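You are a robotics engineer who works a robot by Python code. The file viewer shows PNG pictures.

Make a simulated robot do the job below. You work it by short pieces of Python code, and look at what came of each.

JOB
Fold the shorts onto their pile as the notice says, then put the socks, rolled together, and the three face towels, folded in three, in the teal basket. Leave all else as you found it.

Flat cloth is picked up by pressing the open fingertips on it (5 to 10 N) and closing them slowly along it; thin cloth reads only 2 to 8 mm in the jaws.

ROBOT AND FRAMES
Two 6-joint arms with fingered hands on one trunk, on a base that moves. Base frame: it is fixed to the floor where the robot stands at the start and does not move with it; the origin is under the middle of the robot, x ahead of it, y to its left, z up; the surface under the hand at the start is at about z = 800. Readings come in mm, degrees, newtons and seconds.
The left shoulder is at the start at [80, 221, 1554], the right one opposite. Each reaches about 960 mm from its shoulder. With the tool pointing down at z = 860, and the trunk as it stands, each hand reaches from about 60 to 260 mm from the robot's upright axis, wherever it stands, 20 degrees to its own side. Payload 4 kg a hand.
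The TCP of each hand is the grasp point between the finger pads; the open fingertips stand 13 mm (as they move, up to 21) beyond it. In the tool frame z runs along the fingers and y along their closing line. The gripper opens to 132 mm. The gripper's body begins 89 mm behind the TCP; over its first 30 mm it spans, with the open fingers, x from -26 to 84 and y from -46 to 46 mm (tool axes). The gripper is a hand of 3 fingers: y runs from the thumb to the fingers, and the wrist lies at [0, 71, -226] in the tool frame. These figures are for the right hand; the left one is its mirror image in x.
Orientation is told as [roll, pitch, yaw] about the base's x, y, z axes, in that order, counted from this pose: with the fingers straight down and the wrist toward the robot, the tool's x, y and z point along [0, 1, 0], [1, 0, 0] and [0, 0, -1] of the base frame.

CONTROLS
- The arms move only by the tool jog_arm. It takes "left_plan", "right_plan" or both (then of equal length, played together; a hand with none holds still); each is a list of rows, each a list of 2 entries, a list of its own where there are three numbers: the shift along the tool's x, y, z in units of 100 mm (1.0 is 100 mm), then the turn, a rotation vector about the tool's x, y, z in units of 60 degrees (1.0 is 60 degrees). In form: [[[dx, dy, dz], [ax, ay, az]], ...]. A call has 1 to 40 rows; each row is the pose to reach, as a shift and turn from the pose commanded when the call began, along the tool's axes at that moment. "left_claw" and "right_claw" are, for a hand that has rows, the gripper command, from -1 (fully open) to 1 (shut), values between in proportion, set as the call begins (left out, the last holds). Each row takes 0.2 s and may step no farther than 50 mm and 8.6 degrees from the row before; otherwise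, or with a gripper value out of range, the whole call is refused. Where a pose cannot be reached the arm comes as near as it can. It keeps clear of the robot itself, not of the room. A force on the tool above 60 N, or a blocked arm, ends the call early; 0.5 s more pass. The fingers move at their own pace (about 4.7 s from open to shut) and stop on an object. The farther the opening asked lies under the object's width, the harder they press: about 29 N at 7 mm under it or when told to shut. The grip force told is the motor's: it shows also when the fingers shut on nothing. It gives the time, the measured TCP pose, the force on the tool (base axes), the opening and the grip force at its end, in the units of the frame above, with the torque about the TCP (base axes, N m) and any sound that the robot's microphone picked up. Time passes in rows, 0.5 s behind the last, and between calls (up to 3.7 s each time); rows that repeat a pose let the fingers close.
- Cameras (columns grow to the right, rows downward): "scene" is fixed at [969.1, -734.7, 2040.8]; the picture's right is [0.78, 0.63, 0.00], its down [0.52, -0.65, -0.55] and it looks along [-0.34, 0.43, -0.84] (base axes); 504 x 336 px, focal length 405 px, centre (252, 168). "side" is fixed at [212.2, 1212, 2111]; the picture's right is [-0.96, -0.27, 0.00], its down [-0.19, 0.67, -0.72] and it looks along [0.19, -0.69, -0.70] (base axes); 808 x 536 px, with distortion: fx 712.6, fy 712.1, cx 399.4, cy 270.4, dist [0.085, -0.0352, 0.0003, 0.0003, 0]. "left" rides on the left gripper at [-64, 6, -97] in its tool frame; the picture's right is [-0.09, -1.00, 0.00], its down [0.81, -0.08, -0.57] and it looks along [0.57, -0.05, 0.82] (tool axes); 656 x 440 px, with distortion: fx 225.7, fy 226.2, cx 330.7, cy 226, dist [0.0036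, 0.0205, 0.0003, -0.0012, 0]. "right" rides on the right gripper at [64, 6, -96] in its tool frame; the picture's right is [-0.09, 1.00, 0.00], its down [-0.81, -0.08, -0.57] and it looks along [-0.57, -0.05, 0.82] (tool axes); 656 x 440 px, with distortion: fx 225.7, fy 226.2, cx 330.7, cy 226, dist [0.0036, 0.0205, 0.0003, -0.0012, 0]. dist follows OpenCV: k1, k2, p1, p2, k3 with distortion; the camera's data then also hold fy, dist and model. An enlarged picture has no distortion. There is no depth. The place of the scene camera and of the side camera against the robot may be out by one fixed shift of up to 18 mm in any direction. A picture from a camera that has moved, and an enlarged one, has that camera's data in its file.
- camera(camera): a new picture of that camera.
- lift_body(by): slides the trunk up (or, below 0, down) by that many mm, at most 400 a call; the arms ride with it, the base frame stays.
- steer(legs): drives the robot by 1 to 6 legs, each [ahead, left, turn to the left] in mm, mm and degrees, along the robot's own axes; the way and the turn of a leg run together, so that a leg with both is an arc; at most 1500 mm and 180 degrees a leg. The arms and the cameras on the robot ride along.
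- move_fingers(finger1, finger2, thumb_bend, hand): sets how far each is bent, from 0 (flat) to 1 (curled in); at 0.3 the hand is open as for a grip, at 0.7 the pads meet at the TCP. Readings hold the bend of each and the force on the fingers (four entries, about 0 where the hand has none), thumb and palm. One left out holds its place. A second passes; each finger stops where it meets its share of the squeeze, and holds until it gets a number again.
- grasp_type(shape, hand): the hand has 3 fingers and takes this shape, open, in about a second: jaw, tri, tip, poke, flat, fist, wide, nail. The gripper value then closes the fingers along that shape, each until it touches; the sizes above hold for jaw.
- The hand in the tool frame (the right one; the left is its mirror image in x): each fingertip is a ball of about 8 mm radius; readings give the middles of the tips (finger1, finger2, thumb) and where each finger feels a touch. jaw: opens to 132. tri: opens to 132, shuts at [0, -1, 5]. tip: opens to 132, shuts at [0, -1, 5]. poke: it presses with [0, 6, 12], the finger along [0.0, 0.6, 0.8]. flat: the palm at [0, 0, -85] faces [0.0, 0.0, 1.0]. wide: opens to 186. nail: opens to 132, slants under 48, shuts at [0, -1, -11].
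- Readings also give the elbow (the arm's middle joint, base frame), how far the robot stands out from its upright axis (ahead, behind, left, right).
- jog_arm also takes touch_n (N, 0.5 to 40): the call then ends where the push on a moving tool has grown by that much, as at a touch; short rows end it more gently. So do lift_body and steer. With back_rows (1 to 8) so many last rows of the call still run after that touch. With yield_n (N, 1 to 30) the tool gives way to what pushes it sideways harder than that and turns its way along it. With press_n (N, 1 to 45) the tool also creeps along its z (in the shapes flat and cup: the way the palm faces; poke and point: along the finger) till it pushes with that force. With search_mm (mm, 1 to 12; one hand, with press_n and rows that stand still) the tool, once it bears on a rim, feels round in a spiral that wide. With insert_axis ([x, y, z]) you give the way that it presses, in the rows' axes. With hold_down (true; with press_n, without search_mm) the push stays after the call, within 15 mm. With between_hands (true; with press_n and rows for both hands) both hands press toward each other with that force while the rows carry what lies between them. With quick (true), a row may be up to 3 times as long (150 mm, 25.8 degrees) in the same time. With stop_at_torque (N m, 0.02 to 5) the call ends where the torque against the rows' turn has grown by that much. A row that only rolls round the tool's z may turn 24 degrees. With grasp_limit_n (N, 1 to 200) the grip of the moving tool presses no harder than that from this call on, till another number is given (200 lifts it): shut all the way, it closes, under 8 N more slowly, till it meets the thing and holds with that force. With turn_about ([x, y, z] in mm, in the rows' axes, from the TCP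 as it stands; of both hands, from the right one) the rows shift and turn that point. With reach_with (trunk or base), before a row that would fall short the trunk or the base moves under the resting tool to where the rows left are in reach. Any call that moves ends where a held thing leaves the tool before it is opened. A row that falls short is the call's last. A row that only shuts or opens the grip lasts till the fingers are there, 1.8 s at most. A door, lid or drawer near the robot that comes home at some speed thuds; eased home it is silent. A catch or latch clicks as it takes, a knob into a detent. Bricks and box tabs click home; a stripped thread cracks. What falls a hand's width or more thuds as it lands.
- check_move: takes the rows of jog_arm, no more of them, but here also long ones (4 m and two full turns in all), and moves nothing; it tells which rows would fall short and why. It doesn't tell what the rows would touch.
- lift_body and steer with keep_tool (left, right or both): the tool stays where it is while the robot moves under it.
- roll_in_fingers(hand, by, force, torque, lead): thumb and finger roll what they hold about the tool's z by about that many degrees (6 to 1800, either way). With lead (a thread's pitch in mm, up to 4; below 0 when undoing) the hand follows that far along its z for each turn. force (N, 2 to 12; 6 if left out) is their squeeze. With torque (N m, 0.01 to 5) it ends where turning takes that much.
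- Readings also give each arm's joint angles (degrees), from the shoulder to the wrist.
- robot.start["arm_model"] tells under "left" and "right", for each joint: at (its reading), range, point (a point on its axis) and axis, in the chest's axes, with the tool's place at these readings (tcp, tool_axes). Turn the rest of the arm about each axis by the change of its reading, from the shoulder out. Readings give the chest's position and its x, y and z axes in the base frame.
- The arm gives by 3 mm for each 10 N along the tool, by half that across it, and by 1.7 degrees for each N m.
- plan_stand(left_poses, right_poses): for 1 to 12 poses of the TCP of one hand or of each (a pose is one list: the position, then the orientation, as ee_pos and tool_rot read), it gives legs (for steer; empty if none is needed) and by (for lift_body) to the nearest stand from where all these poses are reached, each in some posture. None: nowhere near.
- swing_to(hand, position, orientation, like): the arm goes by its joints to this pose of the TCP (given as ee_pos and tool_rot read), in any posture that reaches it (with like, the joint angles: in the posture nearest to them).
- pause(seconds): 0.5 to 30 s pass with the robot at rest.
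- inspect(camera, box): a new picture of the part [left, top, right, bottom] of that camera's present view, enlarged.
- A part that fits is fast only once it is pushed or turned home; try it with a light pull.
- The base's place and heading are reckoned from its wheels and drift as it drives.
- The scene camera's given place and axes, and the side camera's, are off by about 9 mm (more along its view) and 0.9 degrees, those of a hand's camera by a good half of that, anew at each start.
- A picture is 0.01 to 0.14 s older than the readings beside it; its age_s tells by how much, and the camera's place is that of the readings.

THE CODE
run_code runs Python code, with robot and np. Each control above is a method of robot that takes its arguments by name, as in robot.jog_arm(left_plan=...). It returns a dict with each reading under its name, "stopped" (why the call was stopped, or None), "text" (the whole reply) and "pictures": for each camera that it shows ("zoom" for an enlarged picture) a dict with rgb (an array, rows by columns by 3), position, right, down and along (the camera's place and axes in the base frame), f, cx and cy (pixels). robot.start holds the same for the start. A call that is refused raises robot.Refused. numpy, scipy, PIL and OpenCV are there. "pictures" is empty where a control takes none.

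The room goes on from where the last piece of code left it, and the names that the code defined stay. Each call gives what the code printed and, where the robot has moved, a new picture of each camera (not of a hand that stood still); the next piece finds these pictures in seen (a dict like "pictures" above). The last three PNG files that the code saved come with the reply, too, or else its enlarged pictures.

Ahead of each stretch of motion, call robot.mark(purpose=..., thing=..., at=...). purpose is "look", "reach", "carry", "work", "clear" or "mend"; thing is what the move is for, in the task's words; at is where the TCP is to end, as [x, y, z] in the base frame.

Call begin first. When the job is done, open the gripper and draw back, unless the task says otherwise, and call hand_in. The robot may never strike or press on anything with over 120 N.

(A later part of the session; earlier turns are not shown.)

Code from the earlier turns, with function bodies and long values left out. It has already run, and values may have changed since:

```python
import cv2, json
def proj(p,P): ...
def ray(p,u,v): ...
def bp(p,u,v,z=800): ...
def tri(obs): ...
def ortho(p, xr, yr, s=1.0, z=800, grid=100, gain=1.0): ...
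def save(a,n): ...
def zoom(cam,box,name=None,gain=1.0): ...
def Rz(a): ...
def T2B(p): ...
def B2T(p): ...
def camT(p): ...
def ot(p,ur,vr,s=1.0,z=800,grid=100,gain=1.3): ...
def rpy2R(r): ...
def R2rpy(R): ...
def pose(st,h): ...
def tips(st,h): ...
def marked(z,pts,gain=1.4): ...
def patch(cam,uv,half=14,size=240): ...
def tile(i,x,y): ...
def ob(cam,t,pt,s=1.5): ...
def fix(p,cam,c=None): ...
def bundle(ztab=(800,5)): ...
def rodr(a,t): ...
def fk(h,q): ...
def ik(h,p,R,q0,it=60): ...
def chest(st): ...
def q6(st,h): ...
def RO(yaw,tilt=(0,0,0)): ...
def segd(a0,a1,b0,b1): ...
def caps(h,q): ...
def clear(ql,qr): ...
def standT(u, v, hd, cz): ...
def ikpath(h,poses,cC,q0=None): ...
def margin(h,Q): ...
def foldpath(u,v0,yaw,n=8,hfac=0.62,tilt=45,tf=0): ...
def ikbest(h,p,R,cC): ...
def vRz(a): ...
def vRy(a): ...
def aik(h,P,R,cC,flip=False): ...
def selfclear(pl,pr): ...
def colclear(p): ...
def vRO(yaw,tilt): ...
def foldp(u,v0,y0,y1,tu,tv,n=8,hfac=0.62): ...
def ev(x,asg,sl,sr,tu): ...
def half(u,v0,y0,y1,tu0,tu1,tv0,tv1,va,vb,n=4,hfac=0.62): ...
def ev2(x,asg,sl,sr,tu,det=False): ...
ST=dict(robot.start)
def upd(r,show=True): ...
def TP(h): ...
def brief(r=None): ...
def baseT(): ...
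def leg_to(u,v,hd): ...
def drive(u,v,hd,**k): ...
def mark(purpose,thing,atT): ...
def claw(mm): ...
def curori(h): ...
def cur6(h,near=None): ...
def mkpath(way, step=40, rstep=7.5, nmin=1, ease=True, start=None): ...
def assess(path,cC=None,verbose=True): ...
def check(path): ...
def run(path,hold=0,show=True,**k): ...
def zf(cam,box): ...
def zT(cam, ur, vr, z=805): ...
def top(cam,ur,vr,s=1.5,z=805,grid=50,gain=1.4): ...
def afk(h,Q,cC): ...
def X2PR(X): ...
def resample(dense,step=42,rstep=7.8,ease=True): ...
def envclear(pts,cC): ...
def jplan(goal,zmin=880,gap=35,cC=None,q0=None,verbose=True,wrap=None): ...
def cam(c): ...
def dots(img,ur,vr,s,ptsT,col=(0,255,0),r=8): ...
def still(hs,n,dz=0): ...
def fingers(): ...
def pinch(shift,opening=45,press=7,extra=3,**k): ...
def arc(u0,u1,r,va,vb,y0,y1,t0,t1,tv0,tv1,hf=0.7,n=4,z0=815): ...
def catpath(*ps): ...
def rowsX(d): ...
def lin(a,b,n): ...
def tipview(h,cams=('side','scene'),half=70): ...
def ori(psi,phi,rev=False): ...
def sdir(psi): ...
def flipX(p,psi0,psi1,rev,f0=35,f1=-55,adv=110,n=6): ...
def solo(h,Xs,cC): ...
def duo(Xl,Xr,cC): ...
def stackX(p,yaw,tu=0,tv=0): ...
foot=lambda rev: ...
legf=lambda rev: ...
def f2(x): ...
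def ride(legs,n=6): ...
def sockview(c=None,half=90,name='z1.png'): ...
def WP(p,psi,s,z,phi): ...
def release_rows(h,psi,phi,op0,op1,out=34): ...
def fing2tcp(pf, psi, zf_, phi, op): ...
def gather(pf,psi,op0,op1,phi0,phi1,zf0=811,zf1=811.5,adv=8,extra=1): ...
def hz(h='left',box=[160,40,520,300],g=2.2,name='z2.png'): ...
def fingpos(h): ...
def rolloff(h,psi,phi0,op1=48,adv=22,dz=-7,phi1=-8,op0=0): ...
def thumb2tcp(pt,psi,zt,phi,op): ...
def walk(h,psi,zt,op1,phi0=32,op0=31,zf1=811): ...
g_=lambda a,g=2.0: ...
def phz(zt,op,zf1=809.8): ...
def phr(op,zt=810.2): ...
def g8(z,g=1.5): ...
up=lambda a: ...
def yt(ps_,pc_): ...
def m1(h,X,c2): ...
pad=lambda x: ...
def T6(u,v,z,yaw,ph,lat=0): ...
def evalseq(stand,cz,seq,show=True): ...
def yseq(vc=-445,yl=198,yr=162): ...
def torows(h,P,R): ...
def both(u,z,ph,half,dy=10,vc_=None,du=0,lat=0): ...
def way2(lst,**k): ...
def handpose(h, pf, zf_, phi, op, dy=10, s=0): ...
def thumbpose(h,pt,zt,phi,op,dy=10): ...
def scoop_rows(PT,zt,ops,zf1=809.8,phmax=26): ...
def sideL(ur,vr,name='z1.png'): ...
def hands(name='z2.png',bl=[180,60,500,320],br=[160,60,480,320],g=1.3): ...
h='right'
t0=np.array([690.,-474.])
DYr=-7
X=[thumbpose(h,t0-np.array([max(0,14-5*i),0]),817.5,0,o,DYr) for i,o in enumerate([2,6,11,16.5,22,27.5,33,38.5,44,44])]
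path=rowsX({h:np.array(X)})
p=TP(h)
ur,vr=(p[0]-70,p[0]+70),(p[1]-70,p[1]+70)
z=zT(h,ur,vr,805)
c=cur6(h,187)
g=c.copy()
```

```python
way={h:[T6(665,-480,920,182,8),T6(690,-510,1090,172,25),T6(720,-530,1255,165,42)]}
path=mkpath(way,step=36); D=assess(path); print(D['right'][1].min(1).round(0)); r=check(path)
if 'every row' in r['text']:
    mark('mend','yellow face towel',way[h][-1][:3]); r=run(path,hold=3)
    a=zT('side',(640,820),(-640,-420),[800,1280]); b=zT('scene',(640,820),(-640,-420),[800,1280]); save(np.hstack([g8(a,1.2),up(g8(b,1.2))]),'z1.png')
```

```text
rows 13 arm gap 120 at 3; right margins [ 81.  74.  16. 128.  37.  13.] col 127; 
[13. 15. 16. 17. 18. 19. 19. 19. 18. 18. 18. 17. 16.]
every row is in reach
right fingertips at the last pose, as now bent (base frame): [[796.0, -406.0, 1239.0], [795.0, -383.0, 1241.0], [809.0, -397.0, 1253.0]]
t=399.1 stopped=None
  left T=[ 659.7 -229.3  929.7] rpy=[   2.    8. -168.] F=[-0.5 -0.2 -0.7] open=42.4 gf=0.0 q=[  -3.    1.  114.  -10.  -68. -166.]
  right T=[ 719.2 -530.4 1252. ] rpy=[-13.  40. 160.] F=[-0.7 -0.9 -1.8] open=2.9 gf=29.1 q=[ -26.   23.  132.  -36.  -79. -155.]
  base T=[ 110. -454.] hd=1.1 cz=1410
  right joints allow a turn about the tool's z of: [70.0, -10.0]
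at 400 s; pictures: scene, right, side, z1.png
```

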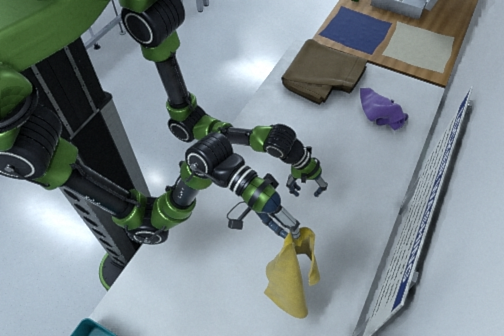

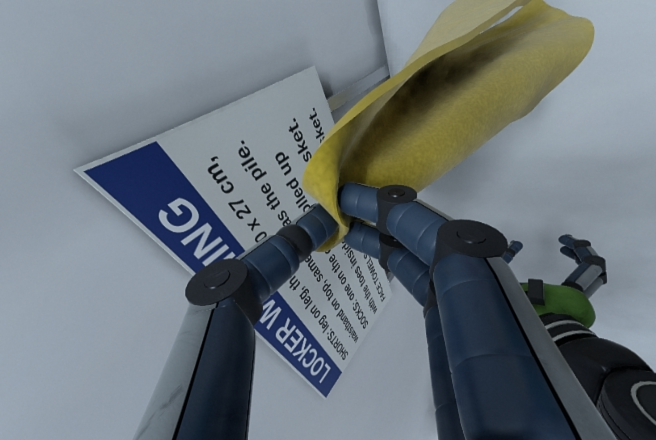

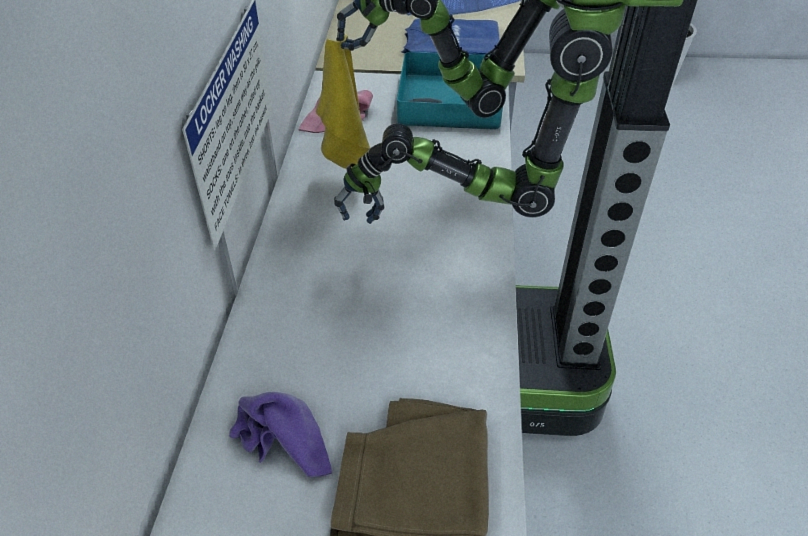

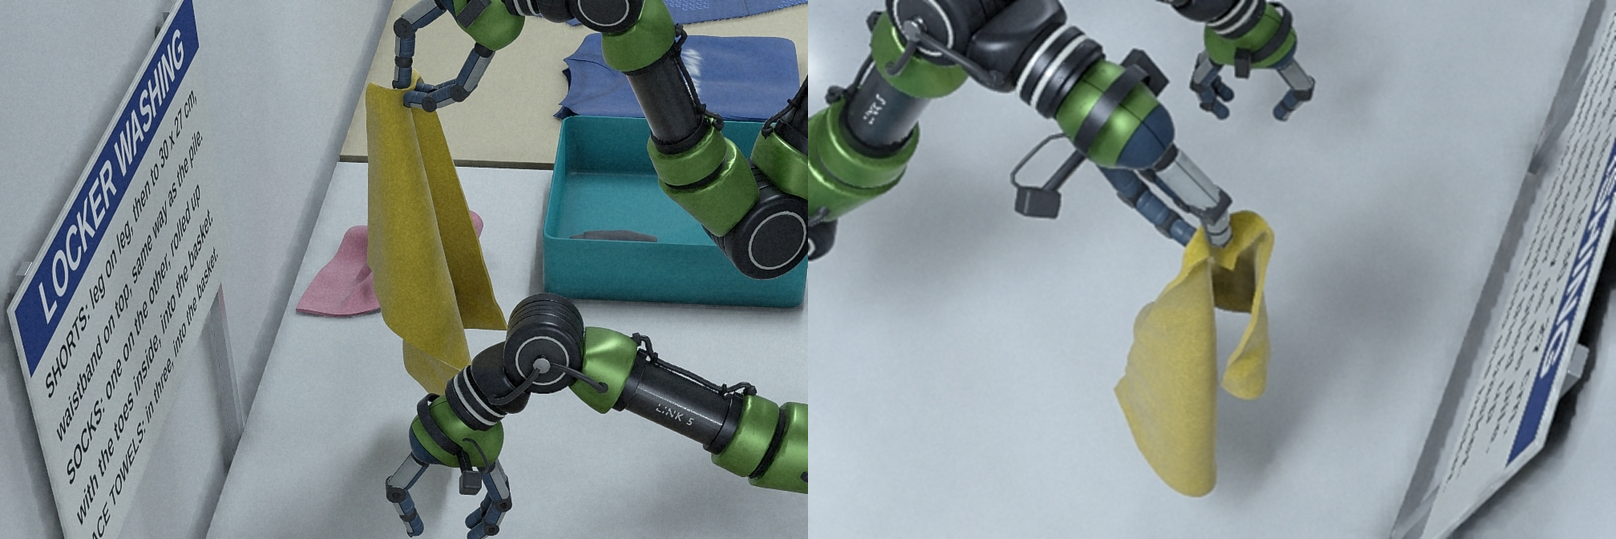

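```python
a=zf('side',[290,30,400,180]); b=zf('scene',[245,220,340,325]); pl=cam('left'); pr_=cam('right')
save(g8(a,1.3),'z1.png'); save(cv2.resize(g8(b,1.2),(1008,672),interpolation=cv2.INTER_CUBIC),'z2.png'); c_=zf('right',[280,0,656,260]); save(np.hstack([g8(pl,1.3),g8(c_,1.3)[:440]]),'z3.png')
```

```text
at 405 s; pictures: z1.png, z2.png, z3.png
```

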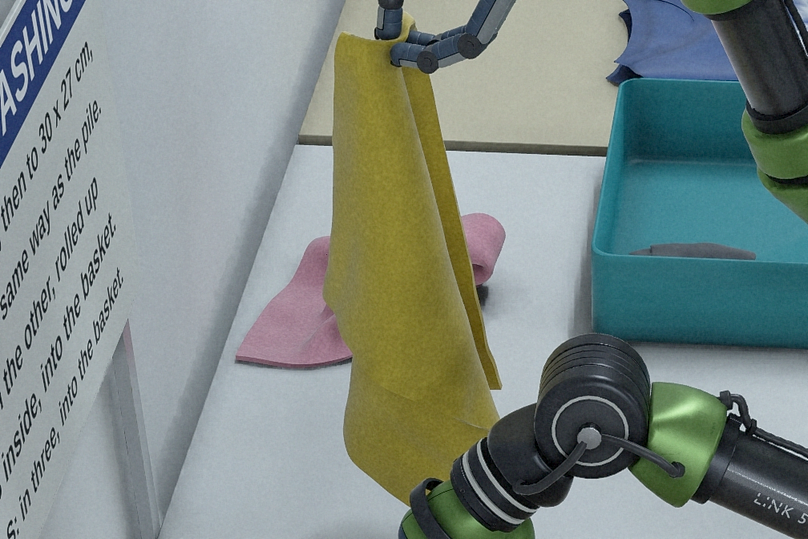

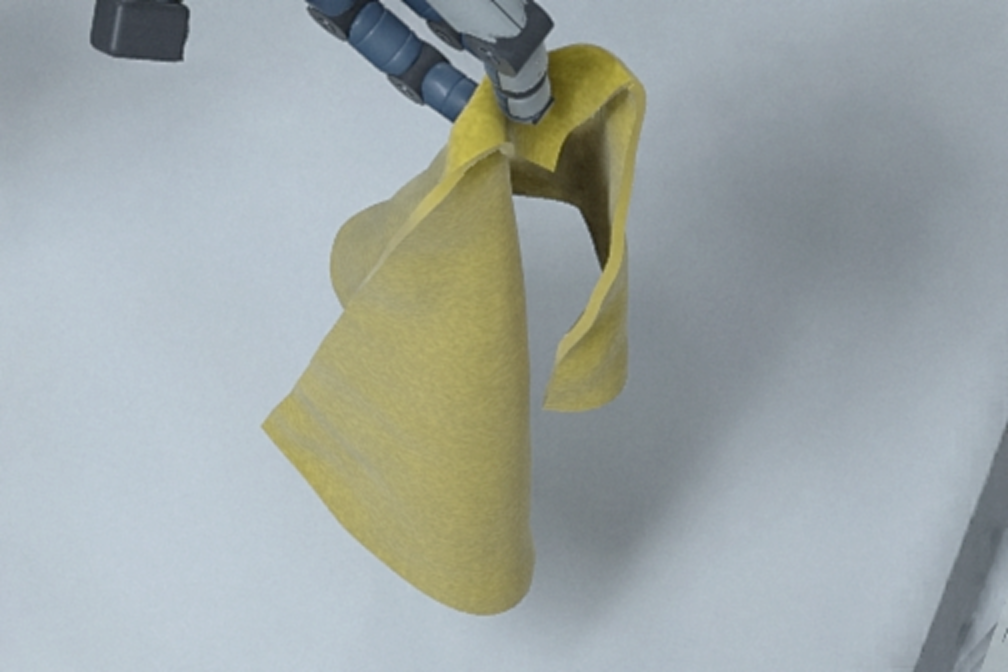

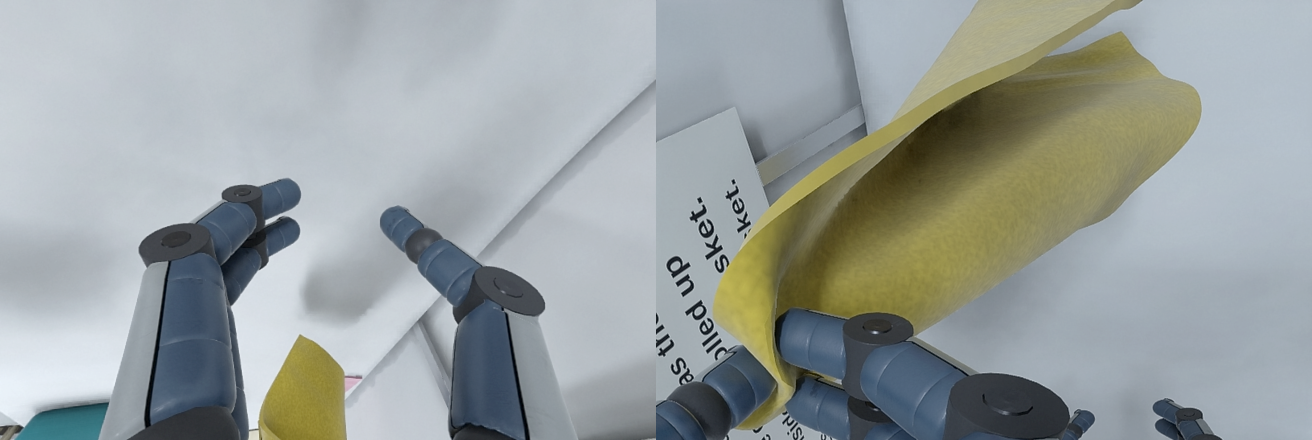

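```python
def onray(p,u,v,zs): return np.array([B2T(bp(p,u,v,z)) for z in zs]).round(0)
k=0.5
print('C1',onray(b,545*k,408*k,[1040,1020,1000,980]).tolist())
print('edge',onray(b,560*k,350*k,[1120,1080,1040]).tolist())
print('bend scene',onray(b,620*k,398*k,[1040,1020,1000,980]).tolist())
for nm,o in {'bend':[(a,325,295),(b,618*k,400*k)],'top':[(a,343,33),(b,635*k,85*k)],'C2':[(a,500,388),(b,263*k,427*k)],'low':[(pl,300,335),(c_,1121-656,32)],'e1':[(a,348,350),(b,582*k,207*k)]}.items():
    X,e=tri(o); print(nm,B2T(X).round(0),np.round(e,1))
```

```text
C1 [[759.0, -547.0, 1040.0], [757.0, -540.0, 1020.0], [756.0, -533.0, 1000.0], [755.0, -526.0, 980.0]]
edge [[759.0, -553.0, 1120.0], [756.0, -538.0, 1080.0], [754.0, -523.0, 1040.0]]
bend scene [[782.0, -530.0, 1040.0], [782.0, -523.0, 1020.0], [781.0, -515.0, 1000.0], [781.0, -508.0, 980.0]]
bend [ 783. -531. 1040.] [0.9 0.9]
top [ 752. -513. 1261.] [0.2 0.2]
C2 [ 655. -574.  935.] [4.1 4.1]
low [ 707. -540.  826.] [0.7 0.7]
e1 [ 746. -462. 1038.] [9.2 9.2]
at 405 s; pictures: none, as the robot has not moved
```

```python
for cz in [1410,1554]:
    c2=standT(*baseT(),cz)
    for z in [1250,1150,1070]:
        for u in [640,720]:
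            print(cz,z,u,' | '.join(' '.join('%4.0f'%m1('right',T6(u,-540,z,yw,ph,lat),c2) for ph in [20,0,-15,-30]) for yw,lat in [(165,0),(165,-30),(140,-30)]))
```

```text
1410 1250 640    5  -11  -20  -27 |   -7   -1   -9  -17 |   12    1   -7  -14
1410 1250 720    9   -2  -10  -15 |   -4   -7   -5   -8 |   18    6   -1   -8
1410 1150 640   12    1   -9  -17 |    5   -3   -7  -10 |   17    5   -4  -11
1410 1150 720   16    9   -0   -6 |    7    0   -2   -3 |   23   10    3   -3
1410 1070 640   17   12    1   -7 |   16    6    2   -4 |   20    8    1   -6
1410 1070 720   22   16    9    2 |   17    8    5    4 |   26   15    8    3
1554 1250 640   15    7   -4  -11 |   11    2   -2   -7 |   19    7   -2   -8
1554 1250 720   19   14    5   -2 |   13    5    2    1 |   25   13    5   -0
1554 1150 640   23   20   10    2 |   26   14    9    3 |   23   12    5   -1
1554 1150 720   27   19   17   10 |   26   15   11   11 |   29   19   12    8
1554 1070 640   32   25   21   13 |   38   24   18   12 |   26   17   11    6
1554 1070 720   35   24   20   18 |   38   25   20   12 |   33   24   19    0
at 405 s; pictures: none, as the robot has not moved
```

```python
way={h:[T6(728,-530,1195,162,18),T6(730,-525,1135,160,-4)]}
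path=mkpath(way,step=24,rstep=7); D=assess(path); r=check(path)
if 'every row' in r['text']:
    mark('mend','yellow face towel',way[h][-1][:3]); r=run(path,hold=2)
    a=zT('side',(640,820),(-620,-420),[800,1150]); b=zT('scene',(640,820),(-620,-420),[800,1150]); save(np.hstack([g8(a,1.2),up(g8(b,1.2))]),'z1.png')
```

```text
rows 7 arm gap 204 at 6; right margins [ 83.  86.  18. 129.   8.  16.] col 177; 
every row is in reach
right fingertips at the last pose, as now bent (base frame): [[798.0, -399.0, 1131.0], [800.0, -375.0, 1131.0], [816.0, -390.0, 1130.0]]
t=411.3 stopped=None
  left T=[ 660.  -229.4  929.5] rpy=[   2.    8. -168.] F=[-0.5 -0.  -0.5] open=42.4 gf=0.0 q=[  -3.    1.  114.  -10.  -68. -166.]
  right T=[ 729.8 -525.1 1134.6] rpy=[  1.  -4. 160.] F=[ 0.3  0.1 -0.1] open=2.9 gf=28.9 q=[ -19.   37.  101.  -24. -108. -155.]
  base T=[ 110. -454.] hd=1.1 cz=1410
  right joints allow a turn about the tool's z of: [20.0, -20.0]
at 412 s; pictures: scene, right, side, z1.png
```

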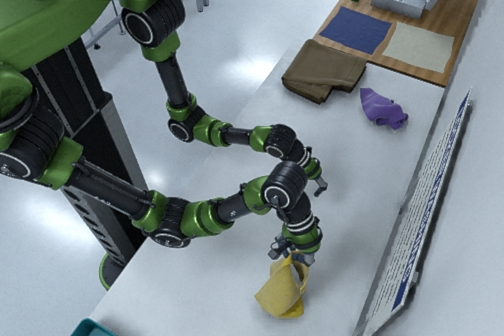

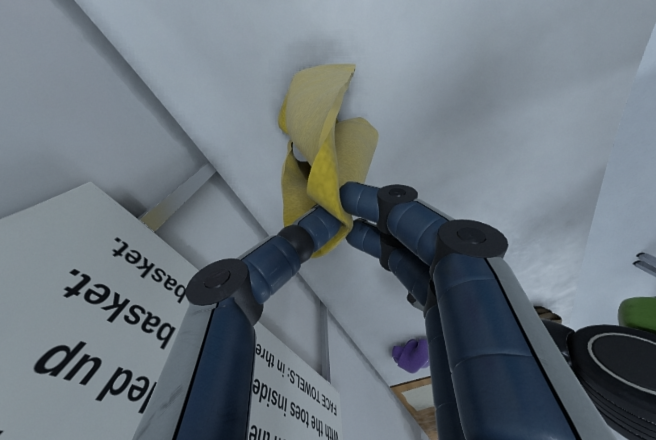

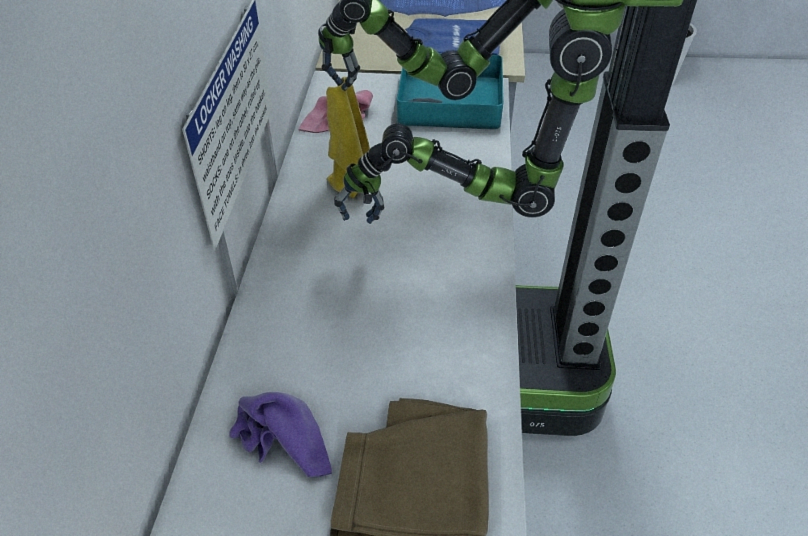

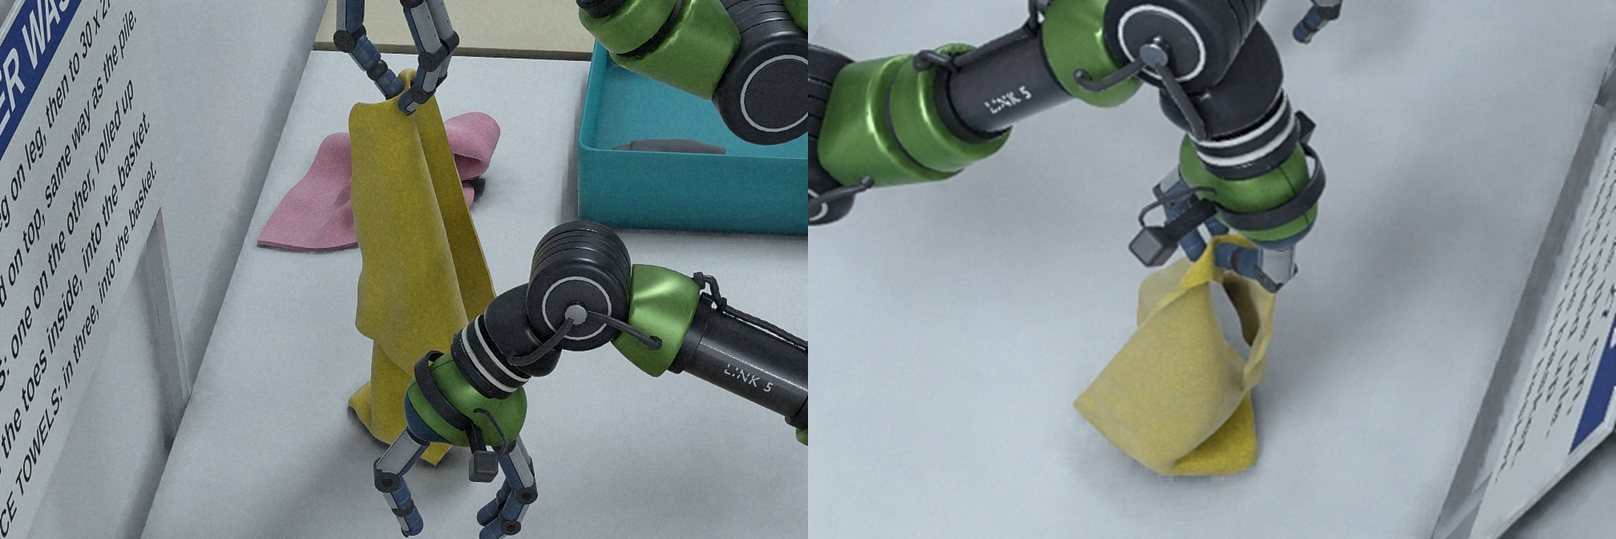

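```python
pl=zf('left',[200,280,420,440]); pr_=zf('right',[250,40,420,200]); b=zT('scene',(630,800),(-620,-420),[800,900]); a=zT('side',(630,800),(-620,-420),[800,900])
save(np.hstack([g8(pl,1.3),g8(pr_,1.3)]),'z1.png'); save(np.hstack([g8(a,1.2),up(g8(b,1.2))]),'z2.png')
save(np.hstack([ot(pl,(620,800),(-620,-400),3,805,50,1.2),ot(pr_,(620,800),(-620,-400),3,805,50,1.2)]),'z3.png')
```

```text
at 413 s; pictures: z1.png, z2.png, z3.png
```

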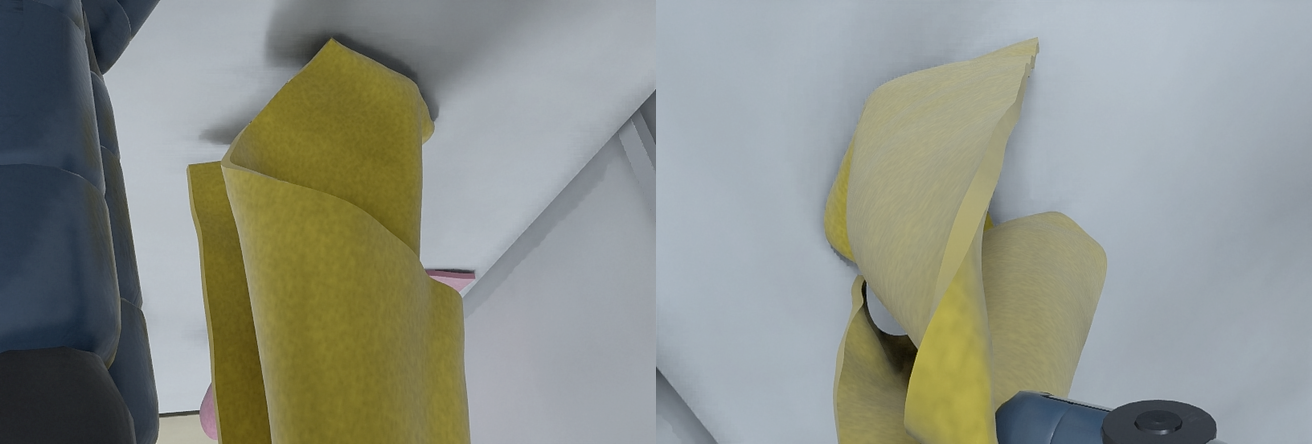

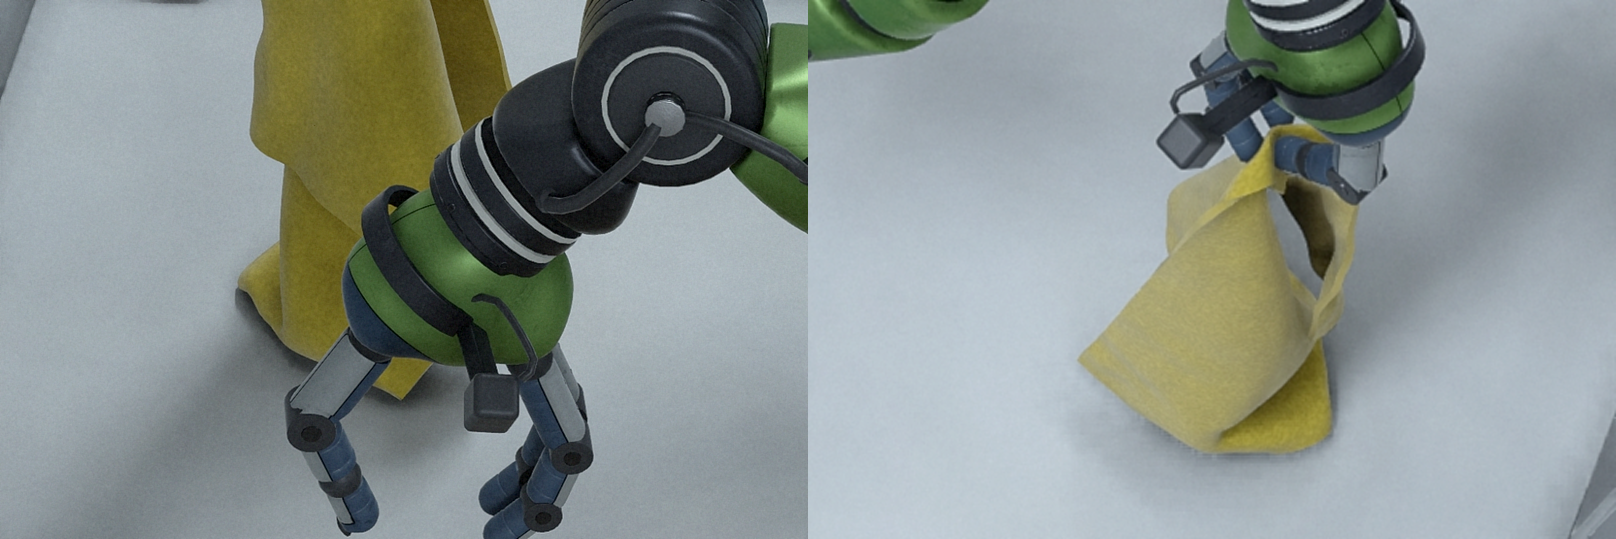

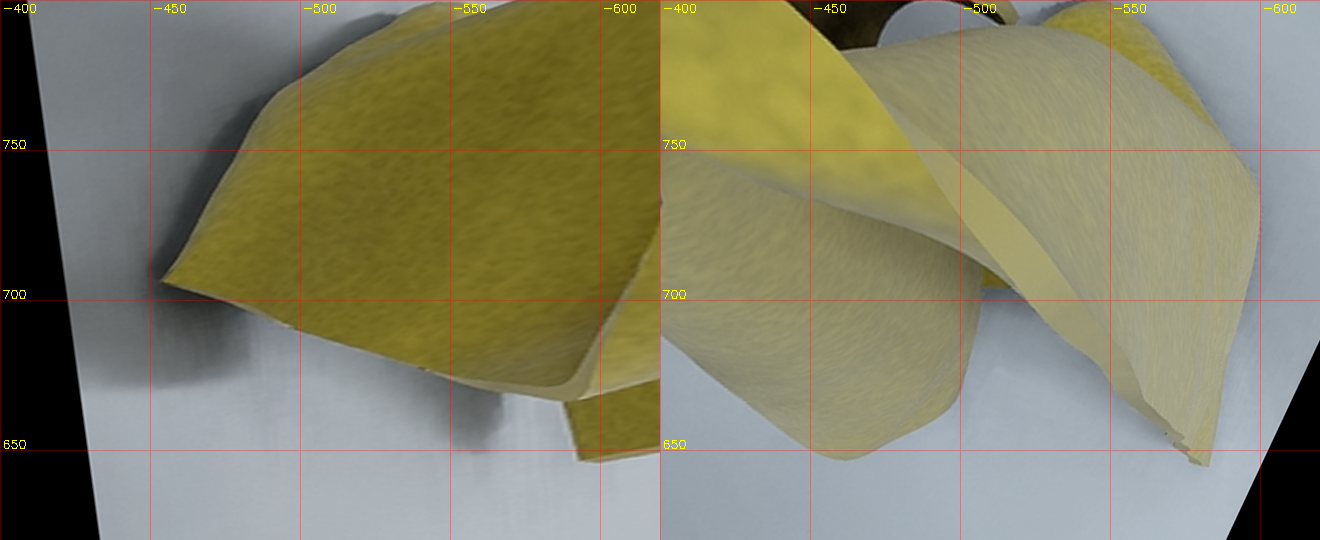

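```python
way={h:[T6(775,-580,1070,158,8),T6(835,-650,970,155,22),T6(880,-715,860,152,30)]}
path=mkpath(way,step=30,rstep=7); D=assess(path); print(envclear(D['right'][2],chest(ST)).min()); r=check(path)
if 'every row' in r['text']:
    mark('mend','yellow face towel',way[h][-1][:3]); r=run(path)
    a=top('scene',(590,920),(-760,-410),2.2,805,50,1.1); b=top('side',(590,920),(-760,-410),2.2,805,50,1.1); save(np.hstack([a,b]),'z1.png')
    a=zT('side',(620,900),(-740,-420),[800,860]); b=zT('left',(620,900),(-740,-420),[800,860]); save(np.hstack([g8(a,1.2),up(g8(b,1.2))]),'z2.png')
```

```text
rows 13 arm gap 209 at 0; right margins [ 90.  86.  36. 123.  13.  18.] col 182; 
42.0107640416262
every row is in reach
right fingertips at the last pose, as now bent (base frame): [[983.0, -556.0, 849.0], [986.0, -533.0, 852.0], [998.0, -550.0, 859.0]]
t=416.4 stopped=None
  left T=[ 659.7 -229.8  929.8] rpy=[   2.    8. -168.] F=[-0.7 -0.2 -0.7] open=42.4 gf=0.1 q=[  -3.    1.  114.  -10.  -68. -166.]
  right T=[ 880.  -714.   859.3] rpy=[-15.  26. 149.] F=[-0.1  0.2 -1. ] open=2.9 gf=29.2 q=[   2.   23.   65.  -39.  -26. -122.]
  base T=[ 110. -454.] hd=1.1 cz=1410
  right joints allow a turn about the tool's z of: [320.0, -10.0]
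at 416 s; pictures: scene, right, side, z1.png, z2.png
```

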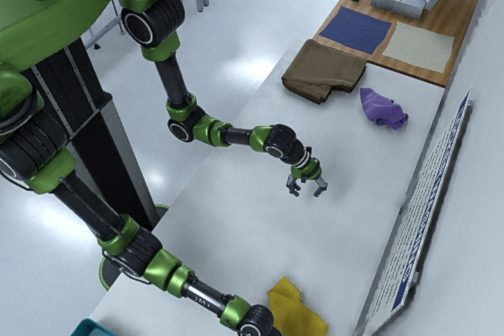

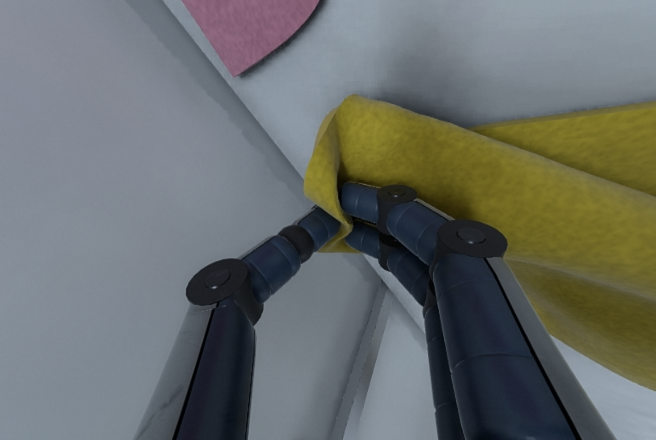

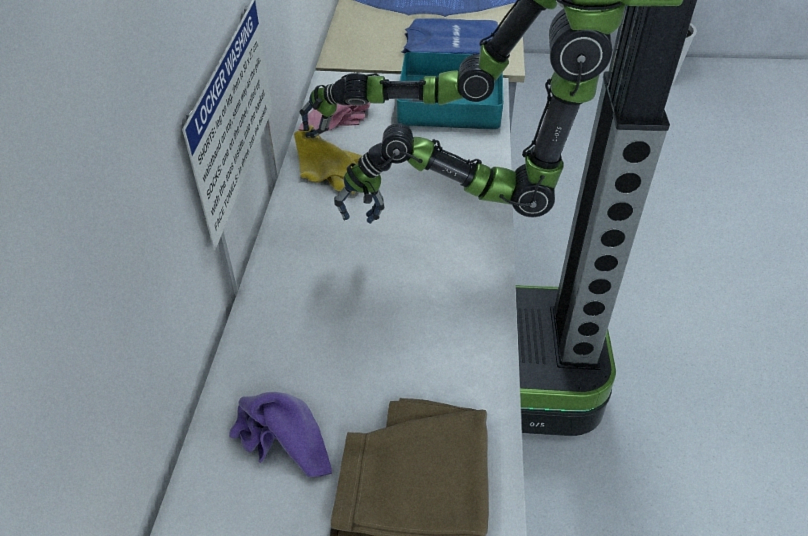

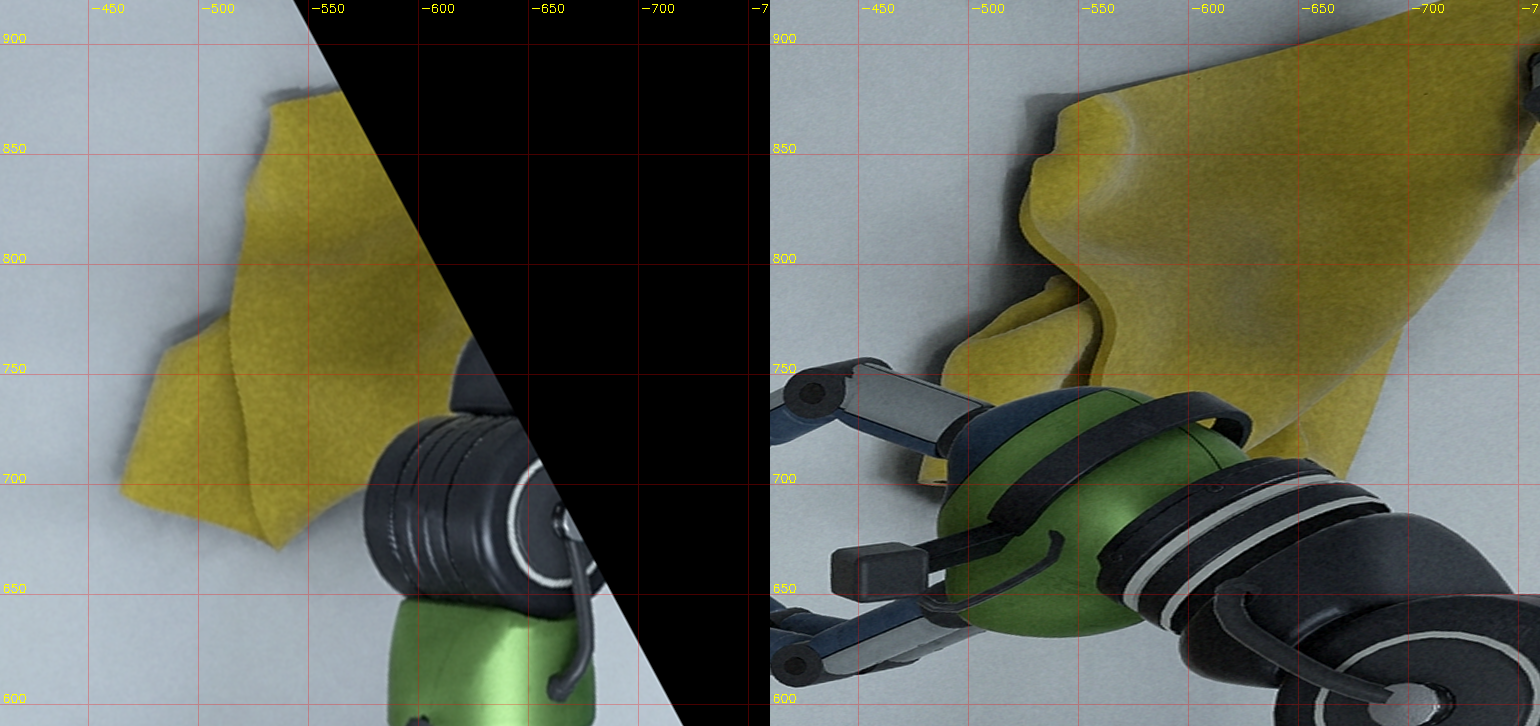

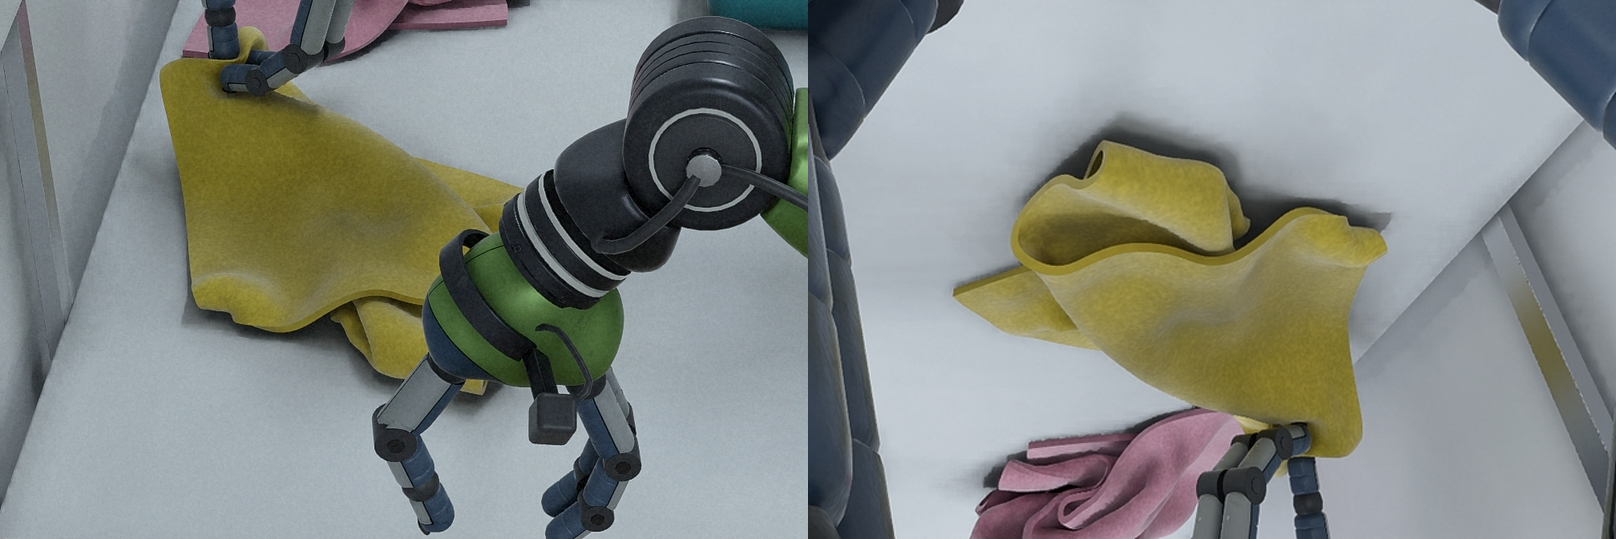

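```python
a=zT('side',(800,900),(-580,-510),[800,830]); b=zT('left',(800,900),(-580,-510),[800,830]); save(np.hstack([g8(a,1.3),up(g8(b,1.5))]),'z1.png')
c_=zT('scene',(800,900),(-560,-500),[800,830]); d_=zT('right',(800,900),(-600,-510),[800,830]); save(np.hstack([up(g8(c_,1.2)),up(g8(d_,1.3))]),'z2.png')
for u in [860,830,800,770]:
    for cz in [1410,1330,1250]:
        c2=standT(*baseT(),cz); print(u,cz,[round(m1('left',T6(u,-550,817,yw,ph),c2)) for yw,ph in [(180,0),(180,10),(180,20),(170,10)]])
```

```text
860 1410 [-28, -17, -10, -15]
860 1330 [-10, 2, 10, 4]
860 1250 [3, 17, 27, 16]
830 1410 [-16, -6, 1, -3]
830 1330 [2, 14, 22, 16]
830 1250 [16, 28, 34, 15]
800 1410 [-5, 5, 11, 8]
800 1330 [14, 25, 33, 21]
800 1250 [24, 28, 33, 15]
770 1410 [6, 16, 21, 18]
770 1330 [25, 35, 43, 21]
770 1250 [24, 27, 33, 16]
at 416 s; pictures: z1.png, z2.png
```

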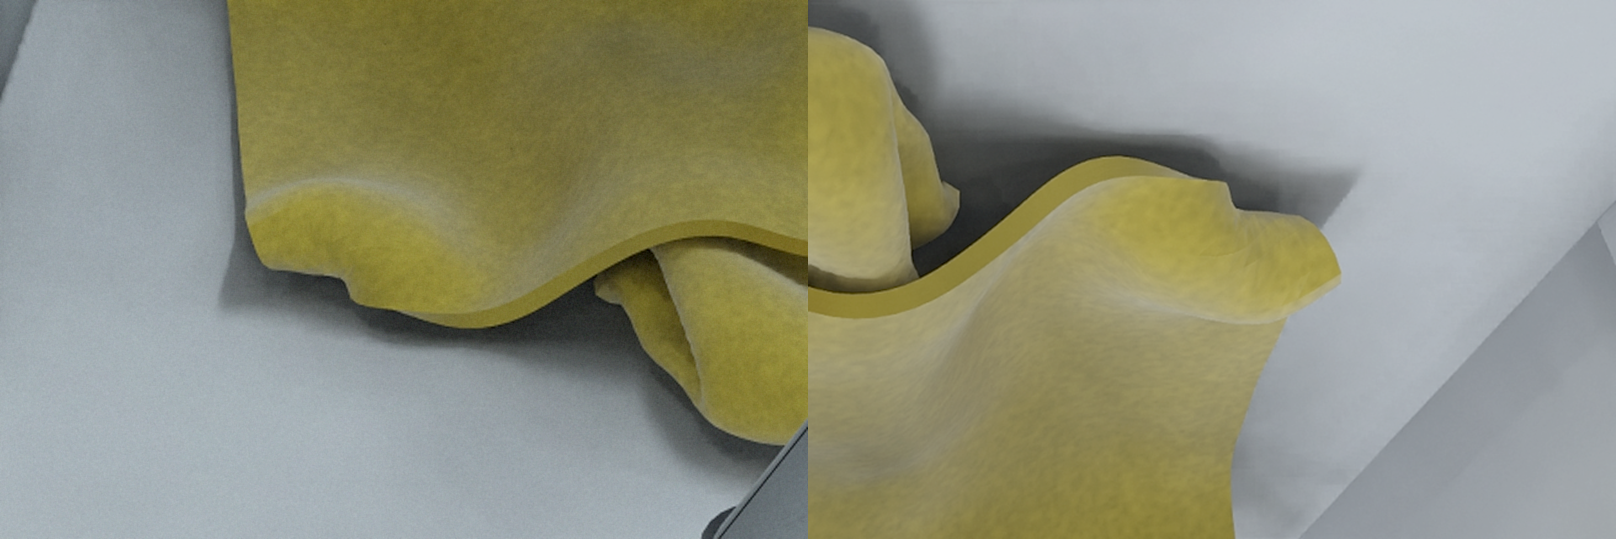

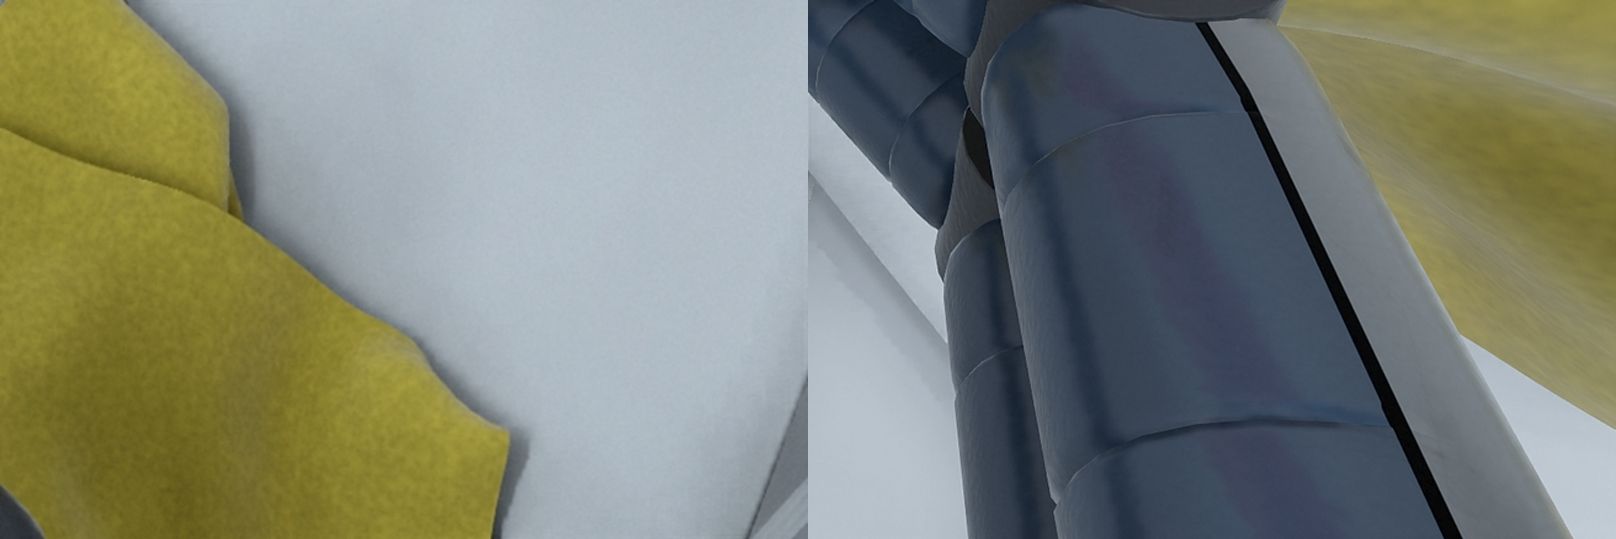

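```python
c2=standT(*baseT(),1280); Xr=cur6('right',150); Xl0=cur6('left',190)
evalseq(baseT(),1280,[('start',Xl0,Xr),('pre',T6(842,-553,865,181,6),Xr),('pinch',T6(846,-555,817,181,5),Xr)])
for hh,X in (('left',Xl0),('right',Xr),('left',T6(846,-555,817,181,5))):
    Q,mg,pts=aik(hh,*X2PR(X),c2); W=B2T(pts[0]@c2[1].T+c2[0]); print(hh,'elbow',W[5].round(0),'wrist',W[11].round(0))
print(ST['trunk travel'] if 'trunk travel' in ST else [k for k in ST if 'trunk' in k])
```

```text
start    L   3(J6) R  32(J6) gap 312 col 153 env  41 [  -3.   11.  125.   -9.  -89. -169.] [   2.   23.   85.  -24.  -44. -140.]
pre      L  21(J3) R  32(J6) gap  24 col 195 env  41 [ -31.   48.   51.  -25.  -60. -144.] [   2.   23.   85.  -24.  -44. -140.]
pinch    L  10(J3) R  32(J6) gap  13 col 195 env  -1 [ -31.   51.   39.  -27.  -52. -140.] [   2.   23.   85.  -24.  -44. -140.]
left elbow [ 297. -235.  921.] wrist [ 559. -244. 1144.]
right elbow [ 378. -676.  952.] wrist [ 714. -682. 1024.]
left elbow [ 459. -387. 1074.] wrist [ 756. -556. 1036.]
['trunk travel left (down, up)']
at 416 s; pictures: none, as the robot has not moved
```

```python
Xr2=Xr.copy(); Xr2[3]=158; Xr2[4]=8; Xr2[5]=-28; Xr2[2]+=3; Xr2[1]-=4
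evalseq(baseT(),1270,[('pre',T6(843,-554,865,181,6),Xr2),('pinch',T6(846,-555,817,181,5),Xr2)])
way={'left':[T6(750,-390,985,188,8),T6(843,-554,1005,181,6)],'right':[(Xr+Xr2)/2,Xr2]}
path=mkpath(way,step=36); D=assess(path); print(envclear(D['left'][2],chest(ST)).min()); r=check(path)
if 'every row' in r['text']:
    mark('mend','yellow face towel',[846,-555,817]); r=run(path,left_claw=claw(38))
    r=upd(robot.lift_body(by=-140,keep_tool='right')); fingers()
    p=TP('left'); ur,vr=(p[0]-70,p[0]+70),(p[1]-60,p[1]+70); z=zT('left',ur,vr,810); save(np.hstack([ot(z,ur,vr,4.5,812,20,1.3),ot(zT('side',ur,vr,810),ur,vr,4.5,812,20,1.3)]),'z1.png')
```

```text
pre      L  22(J3) R  18(J6) gap  55 col 202 env  42 [ -31.   49.   52.  -25.  -61. -145.] [   6.   25.   86.   -6.  -46. -154.]
pinch    L  12(J3) R  18(J6) gap  48 col 202 env  -1 [ -31.   50.   41.  -27.  -54. -141.] [   6.   25.   86.   -6.  -46. -154.]
rows 11 arm gap 108 at 10; left margins [ 76.  70.  21. 139.  42.   9.] col 128; right margins [101.  90.  35. 125.  90.  24.] col 196; 
41.97082616881664
every row is in reach
left fingertips at the last pose, as now bent (base frame): [[897.0, -390.0, 997.0], [901.0, -414.0, 997.0], [957.0, -391.0, 1004.0]]
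right fingertips at the last pose, as now bent (base frame): [[984.0, -561.0, 852.0], [986.0, -537.0, 857.0], [998.0, -553.0, 862.0]]
t=419.9 stopped=None
  left T=[ 843.5 -553.3 1004. ] rpy=[   0.    6. -179.] F=[-0.1 -0.2 -1.1] open=38.0 gf=0.0 q=[ -31.   48.   54.  -25.  -63. -145.]
  right T=[ 880.4 -719.   861.7] rpy=[-19.  23. 154.] F=[-1.3  0.  -0.7] open=2.9 gf=29.2 q=[   6.   23.   66.  -11.  -24. -149.]
  base T=[ 110. -454.] hd=1.1 cz=1410
  left joints allow a turn about the tool's z of: [20.0, -40.0] | right joints allow a turn about the tool's z of: [160.0, 0.0]
t=422.6 stopped=None
  left T=[ 843.9 -553.2  864.6] rpy=[   0.    6. -179.] F=[-0.2 -0.6 -0.5] open=38.0 gf=0.0 q=[ -31.   48.   54.  -25.  -63. -145.]
  right T=[ 879.9 -719.1  863. ] rpy=[-19.  23. 154.] F=[-0.9 -0.3 -1. ] open=2.9 gf=29.1 q=[   6.   24.   87.   -6.  -46. -155.]
  base T=[ 110. -454.] hd=1.1 cz=1270
left tips [[818.0, -541.0, 856.0], [818.0, -565.0, 855.0], [873.0, -553.0, 863.0]] ff [0.0, 0.1, 0.0, 0.1, 0.1, 0.0]
right tips [[870.0, -725.0, 852.0], [876.0, -703.0, 858.0], [886.0, -720.0, 862.0]] ff [0.0, 0.0, 0.0, 0.0, 0.1, 0.0]
at 423 s; pictures: scene, right, left, side, z1.png
```

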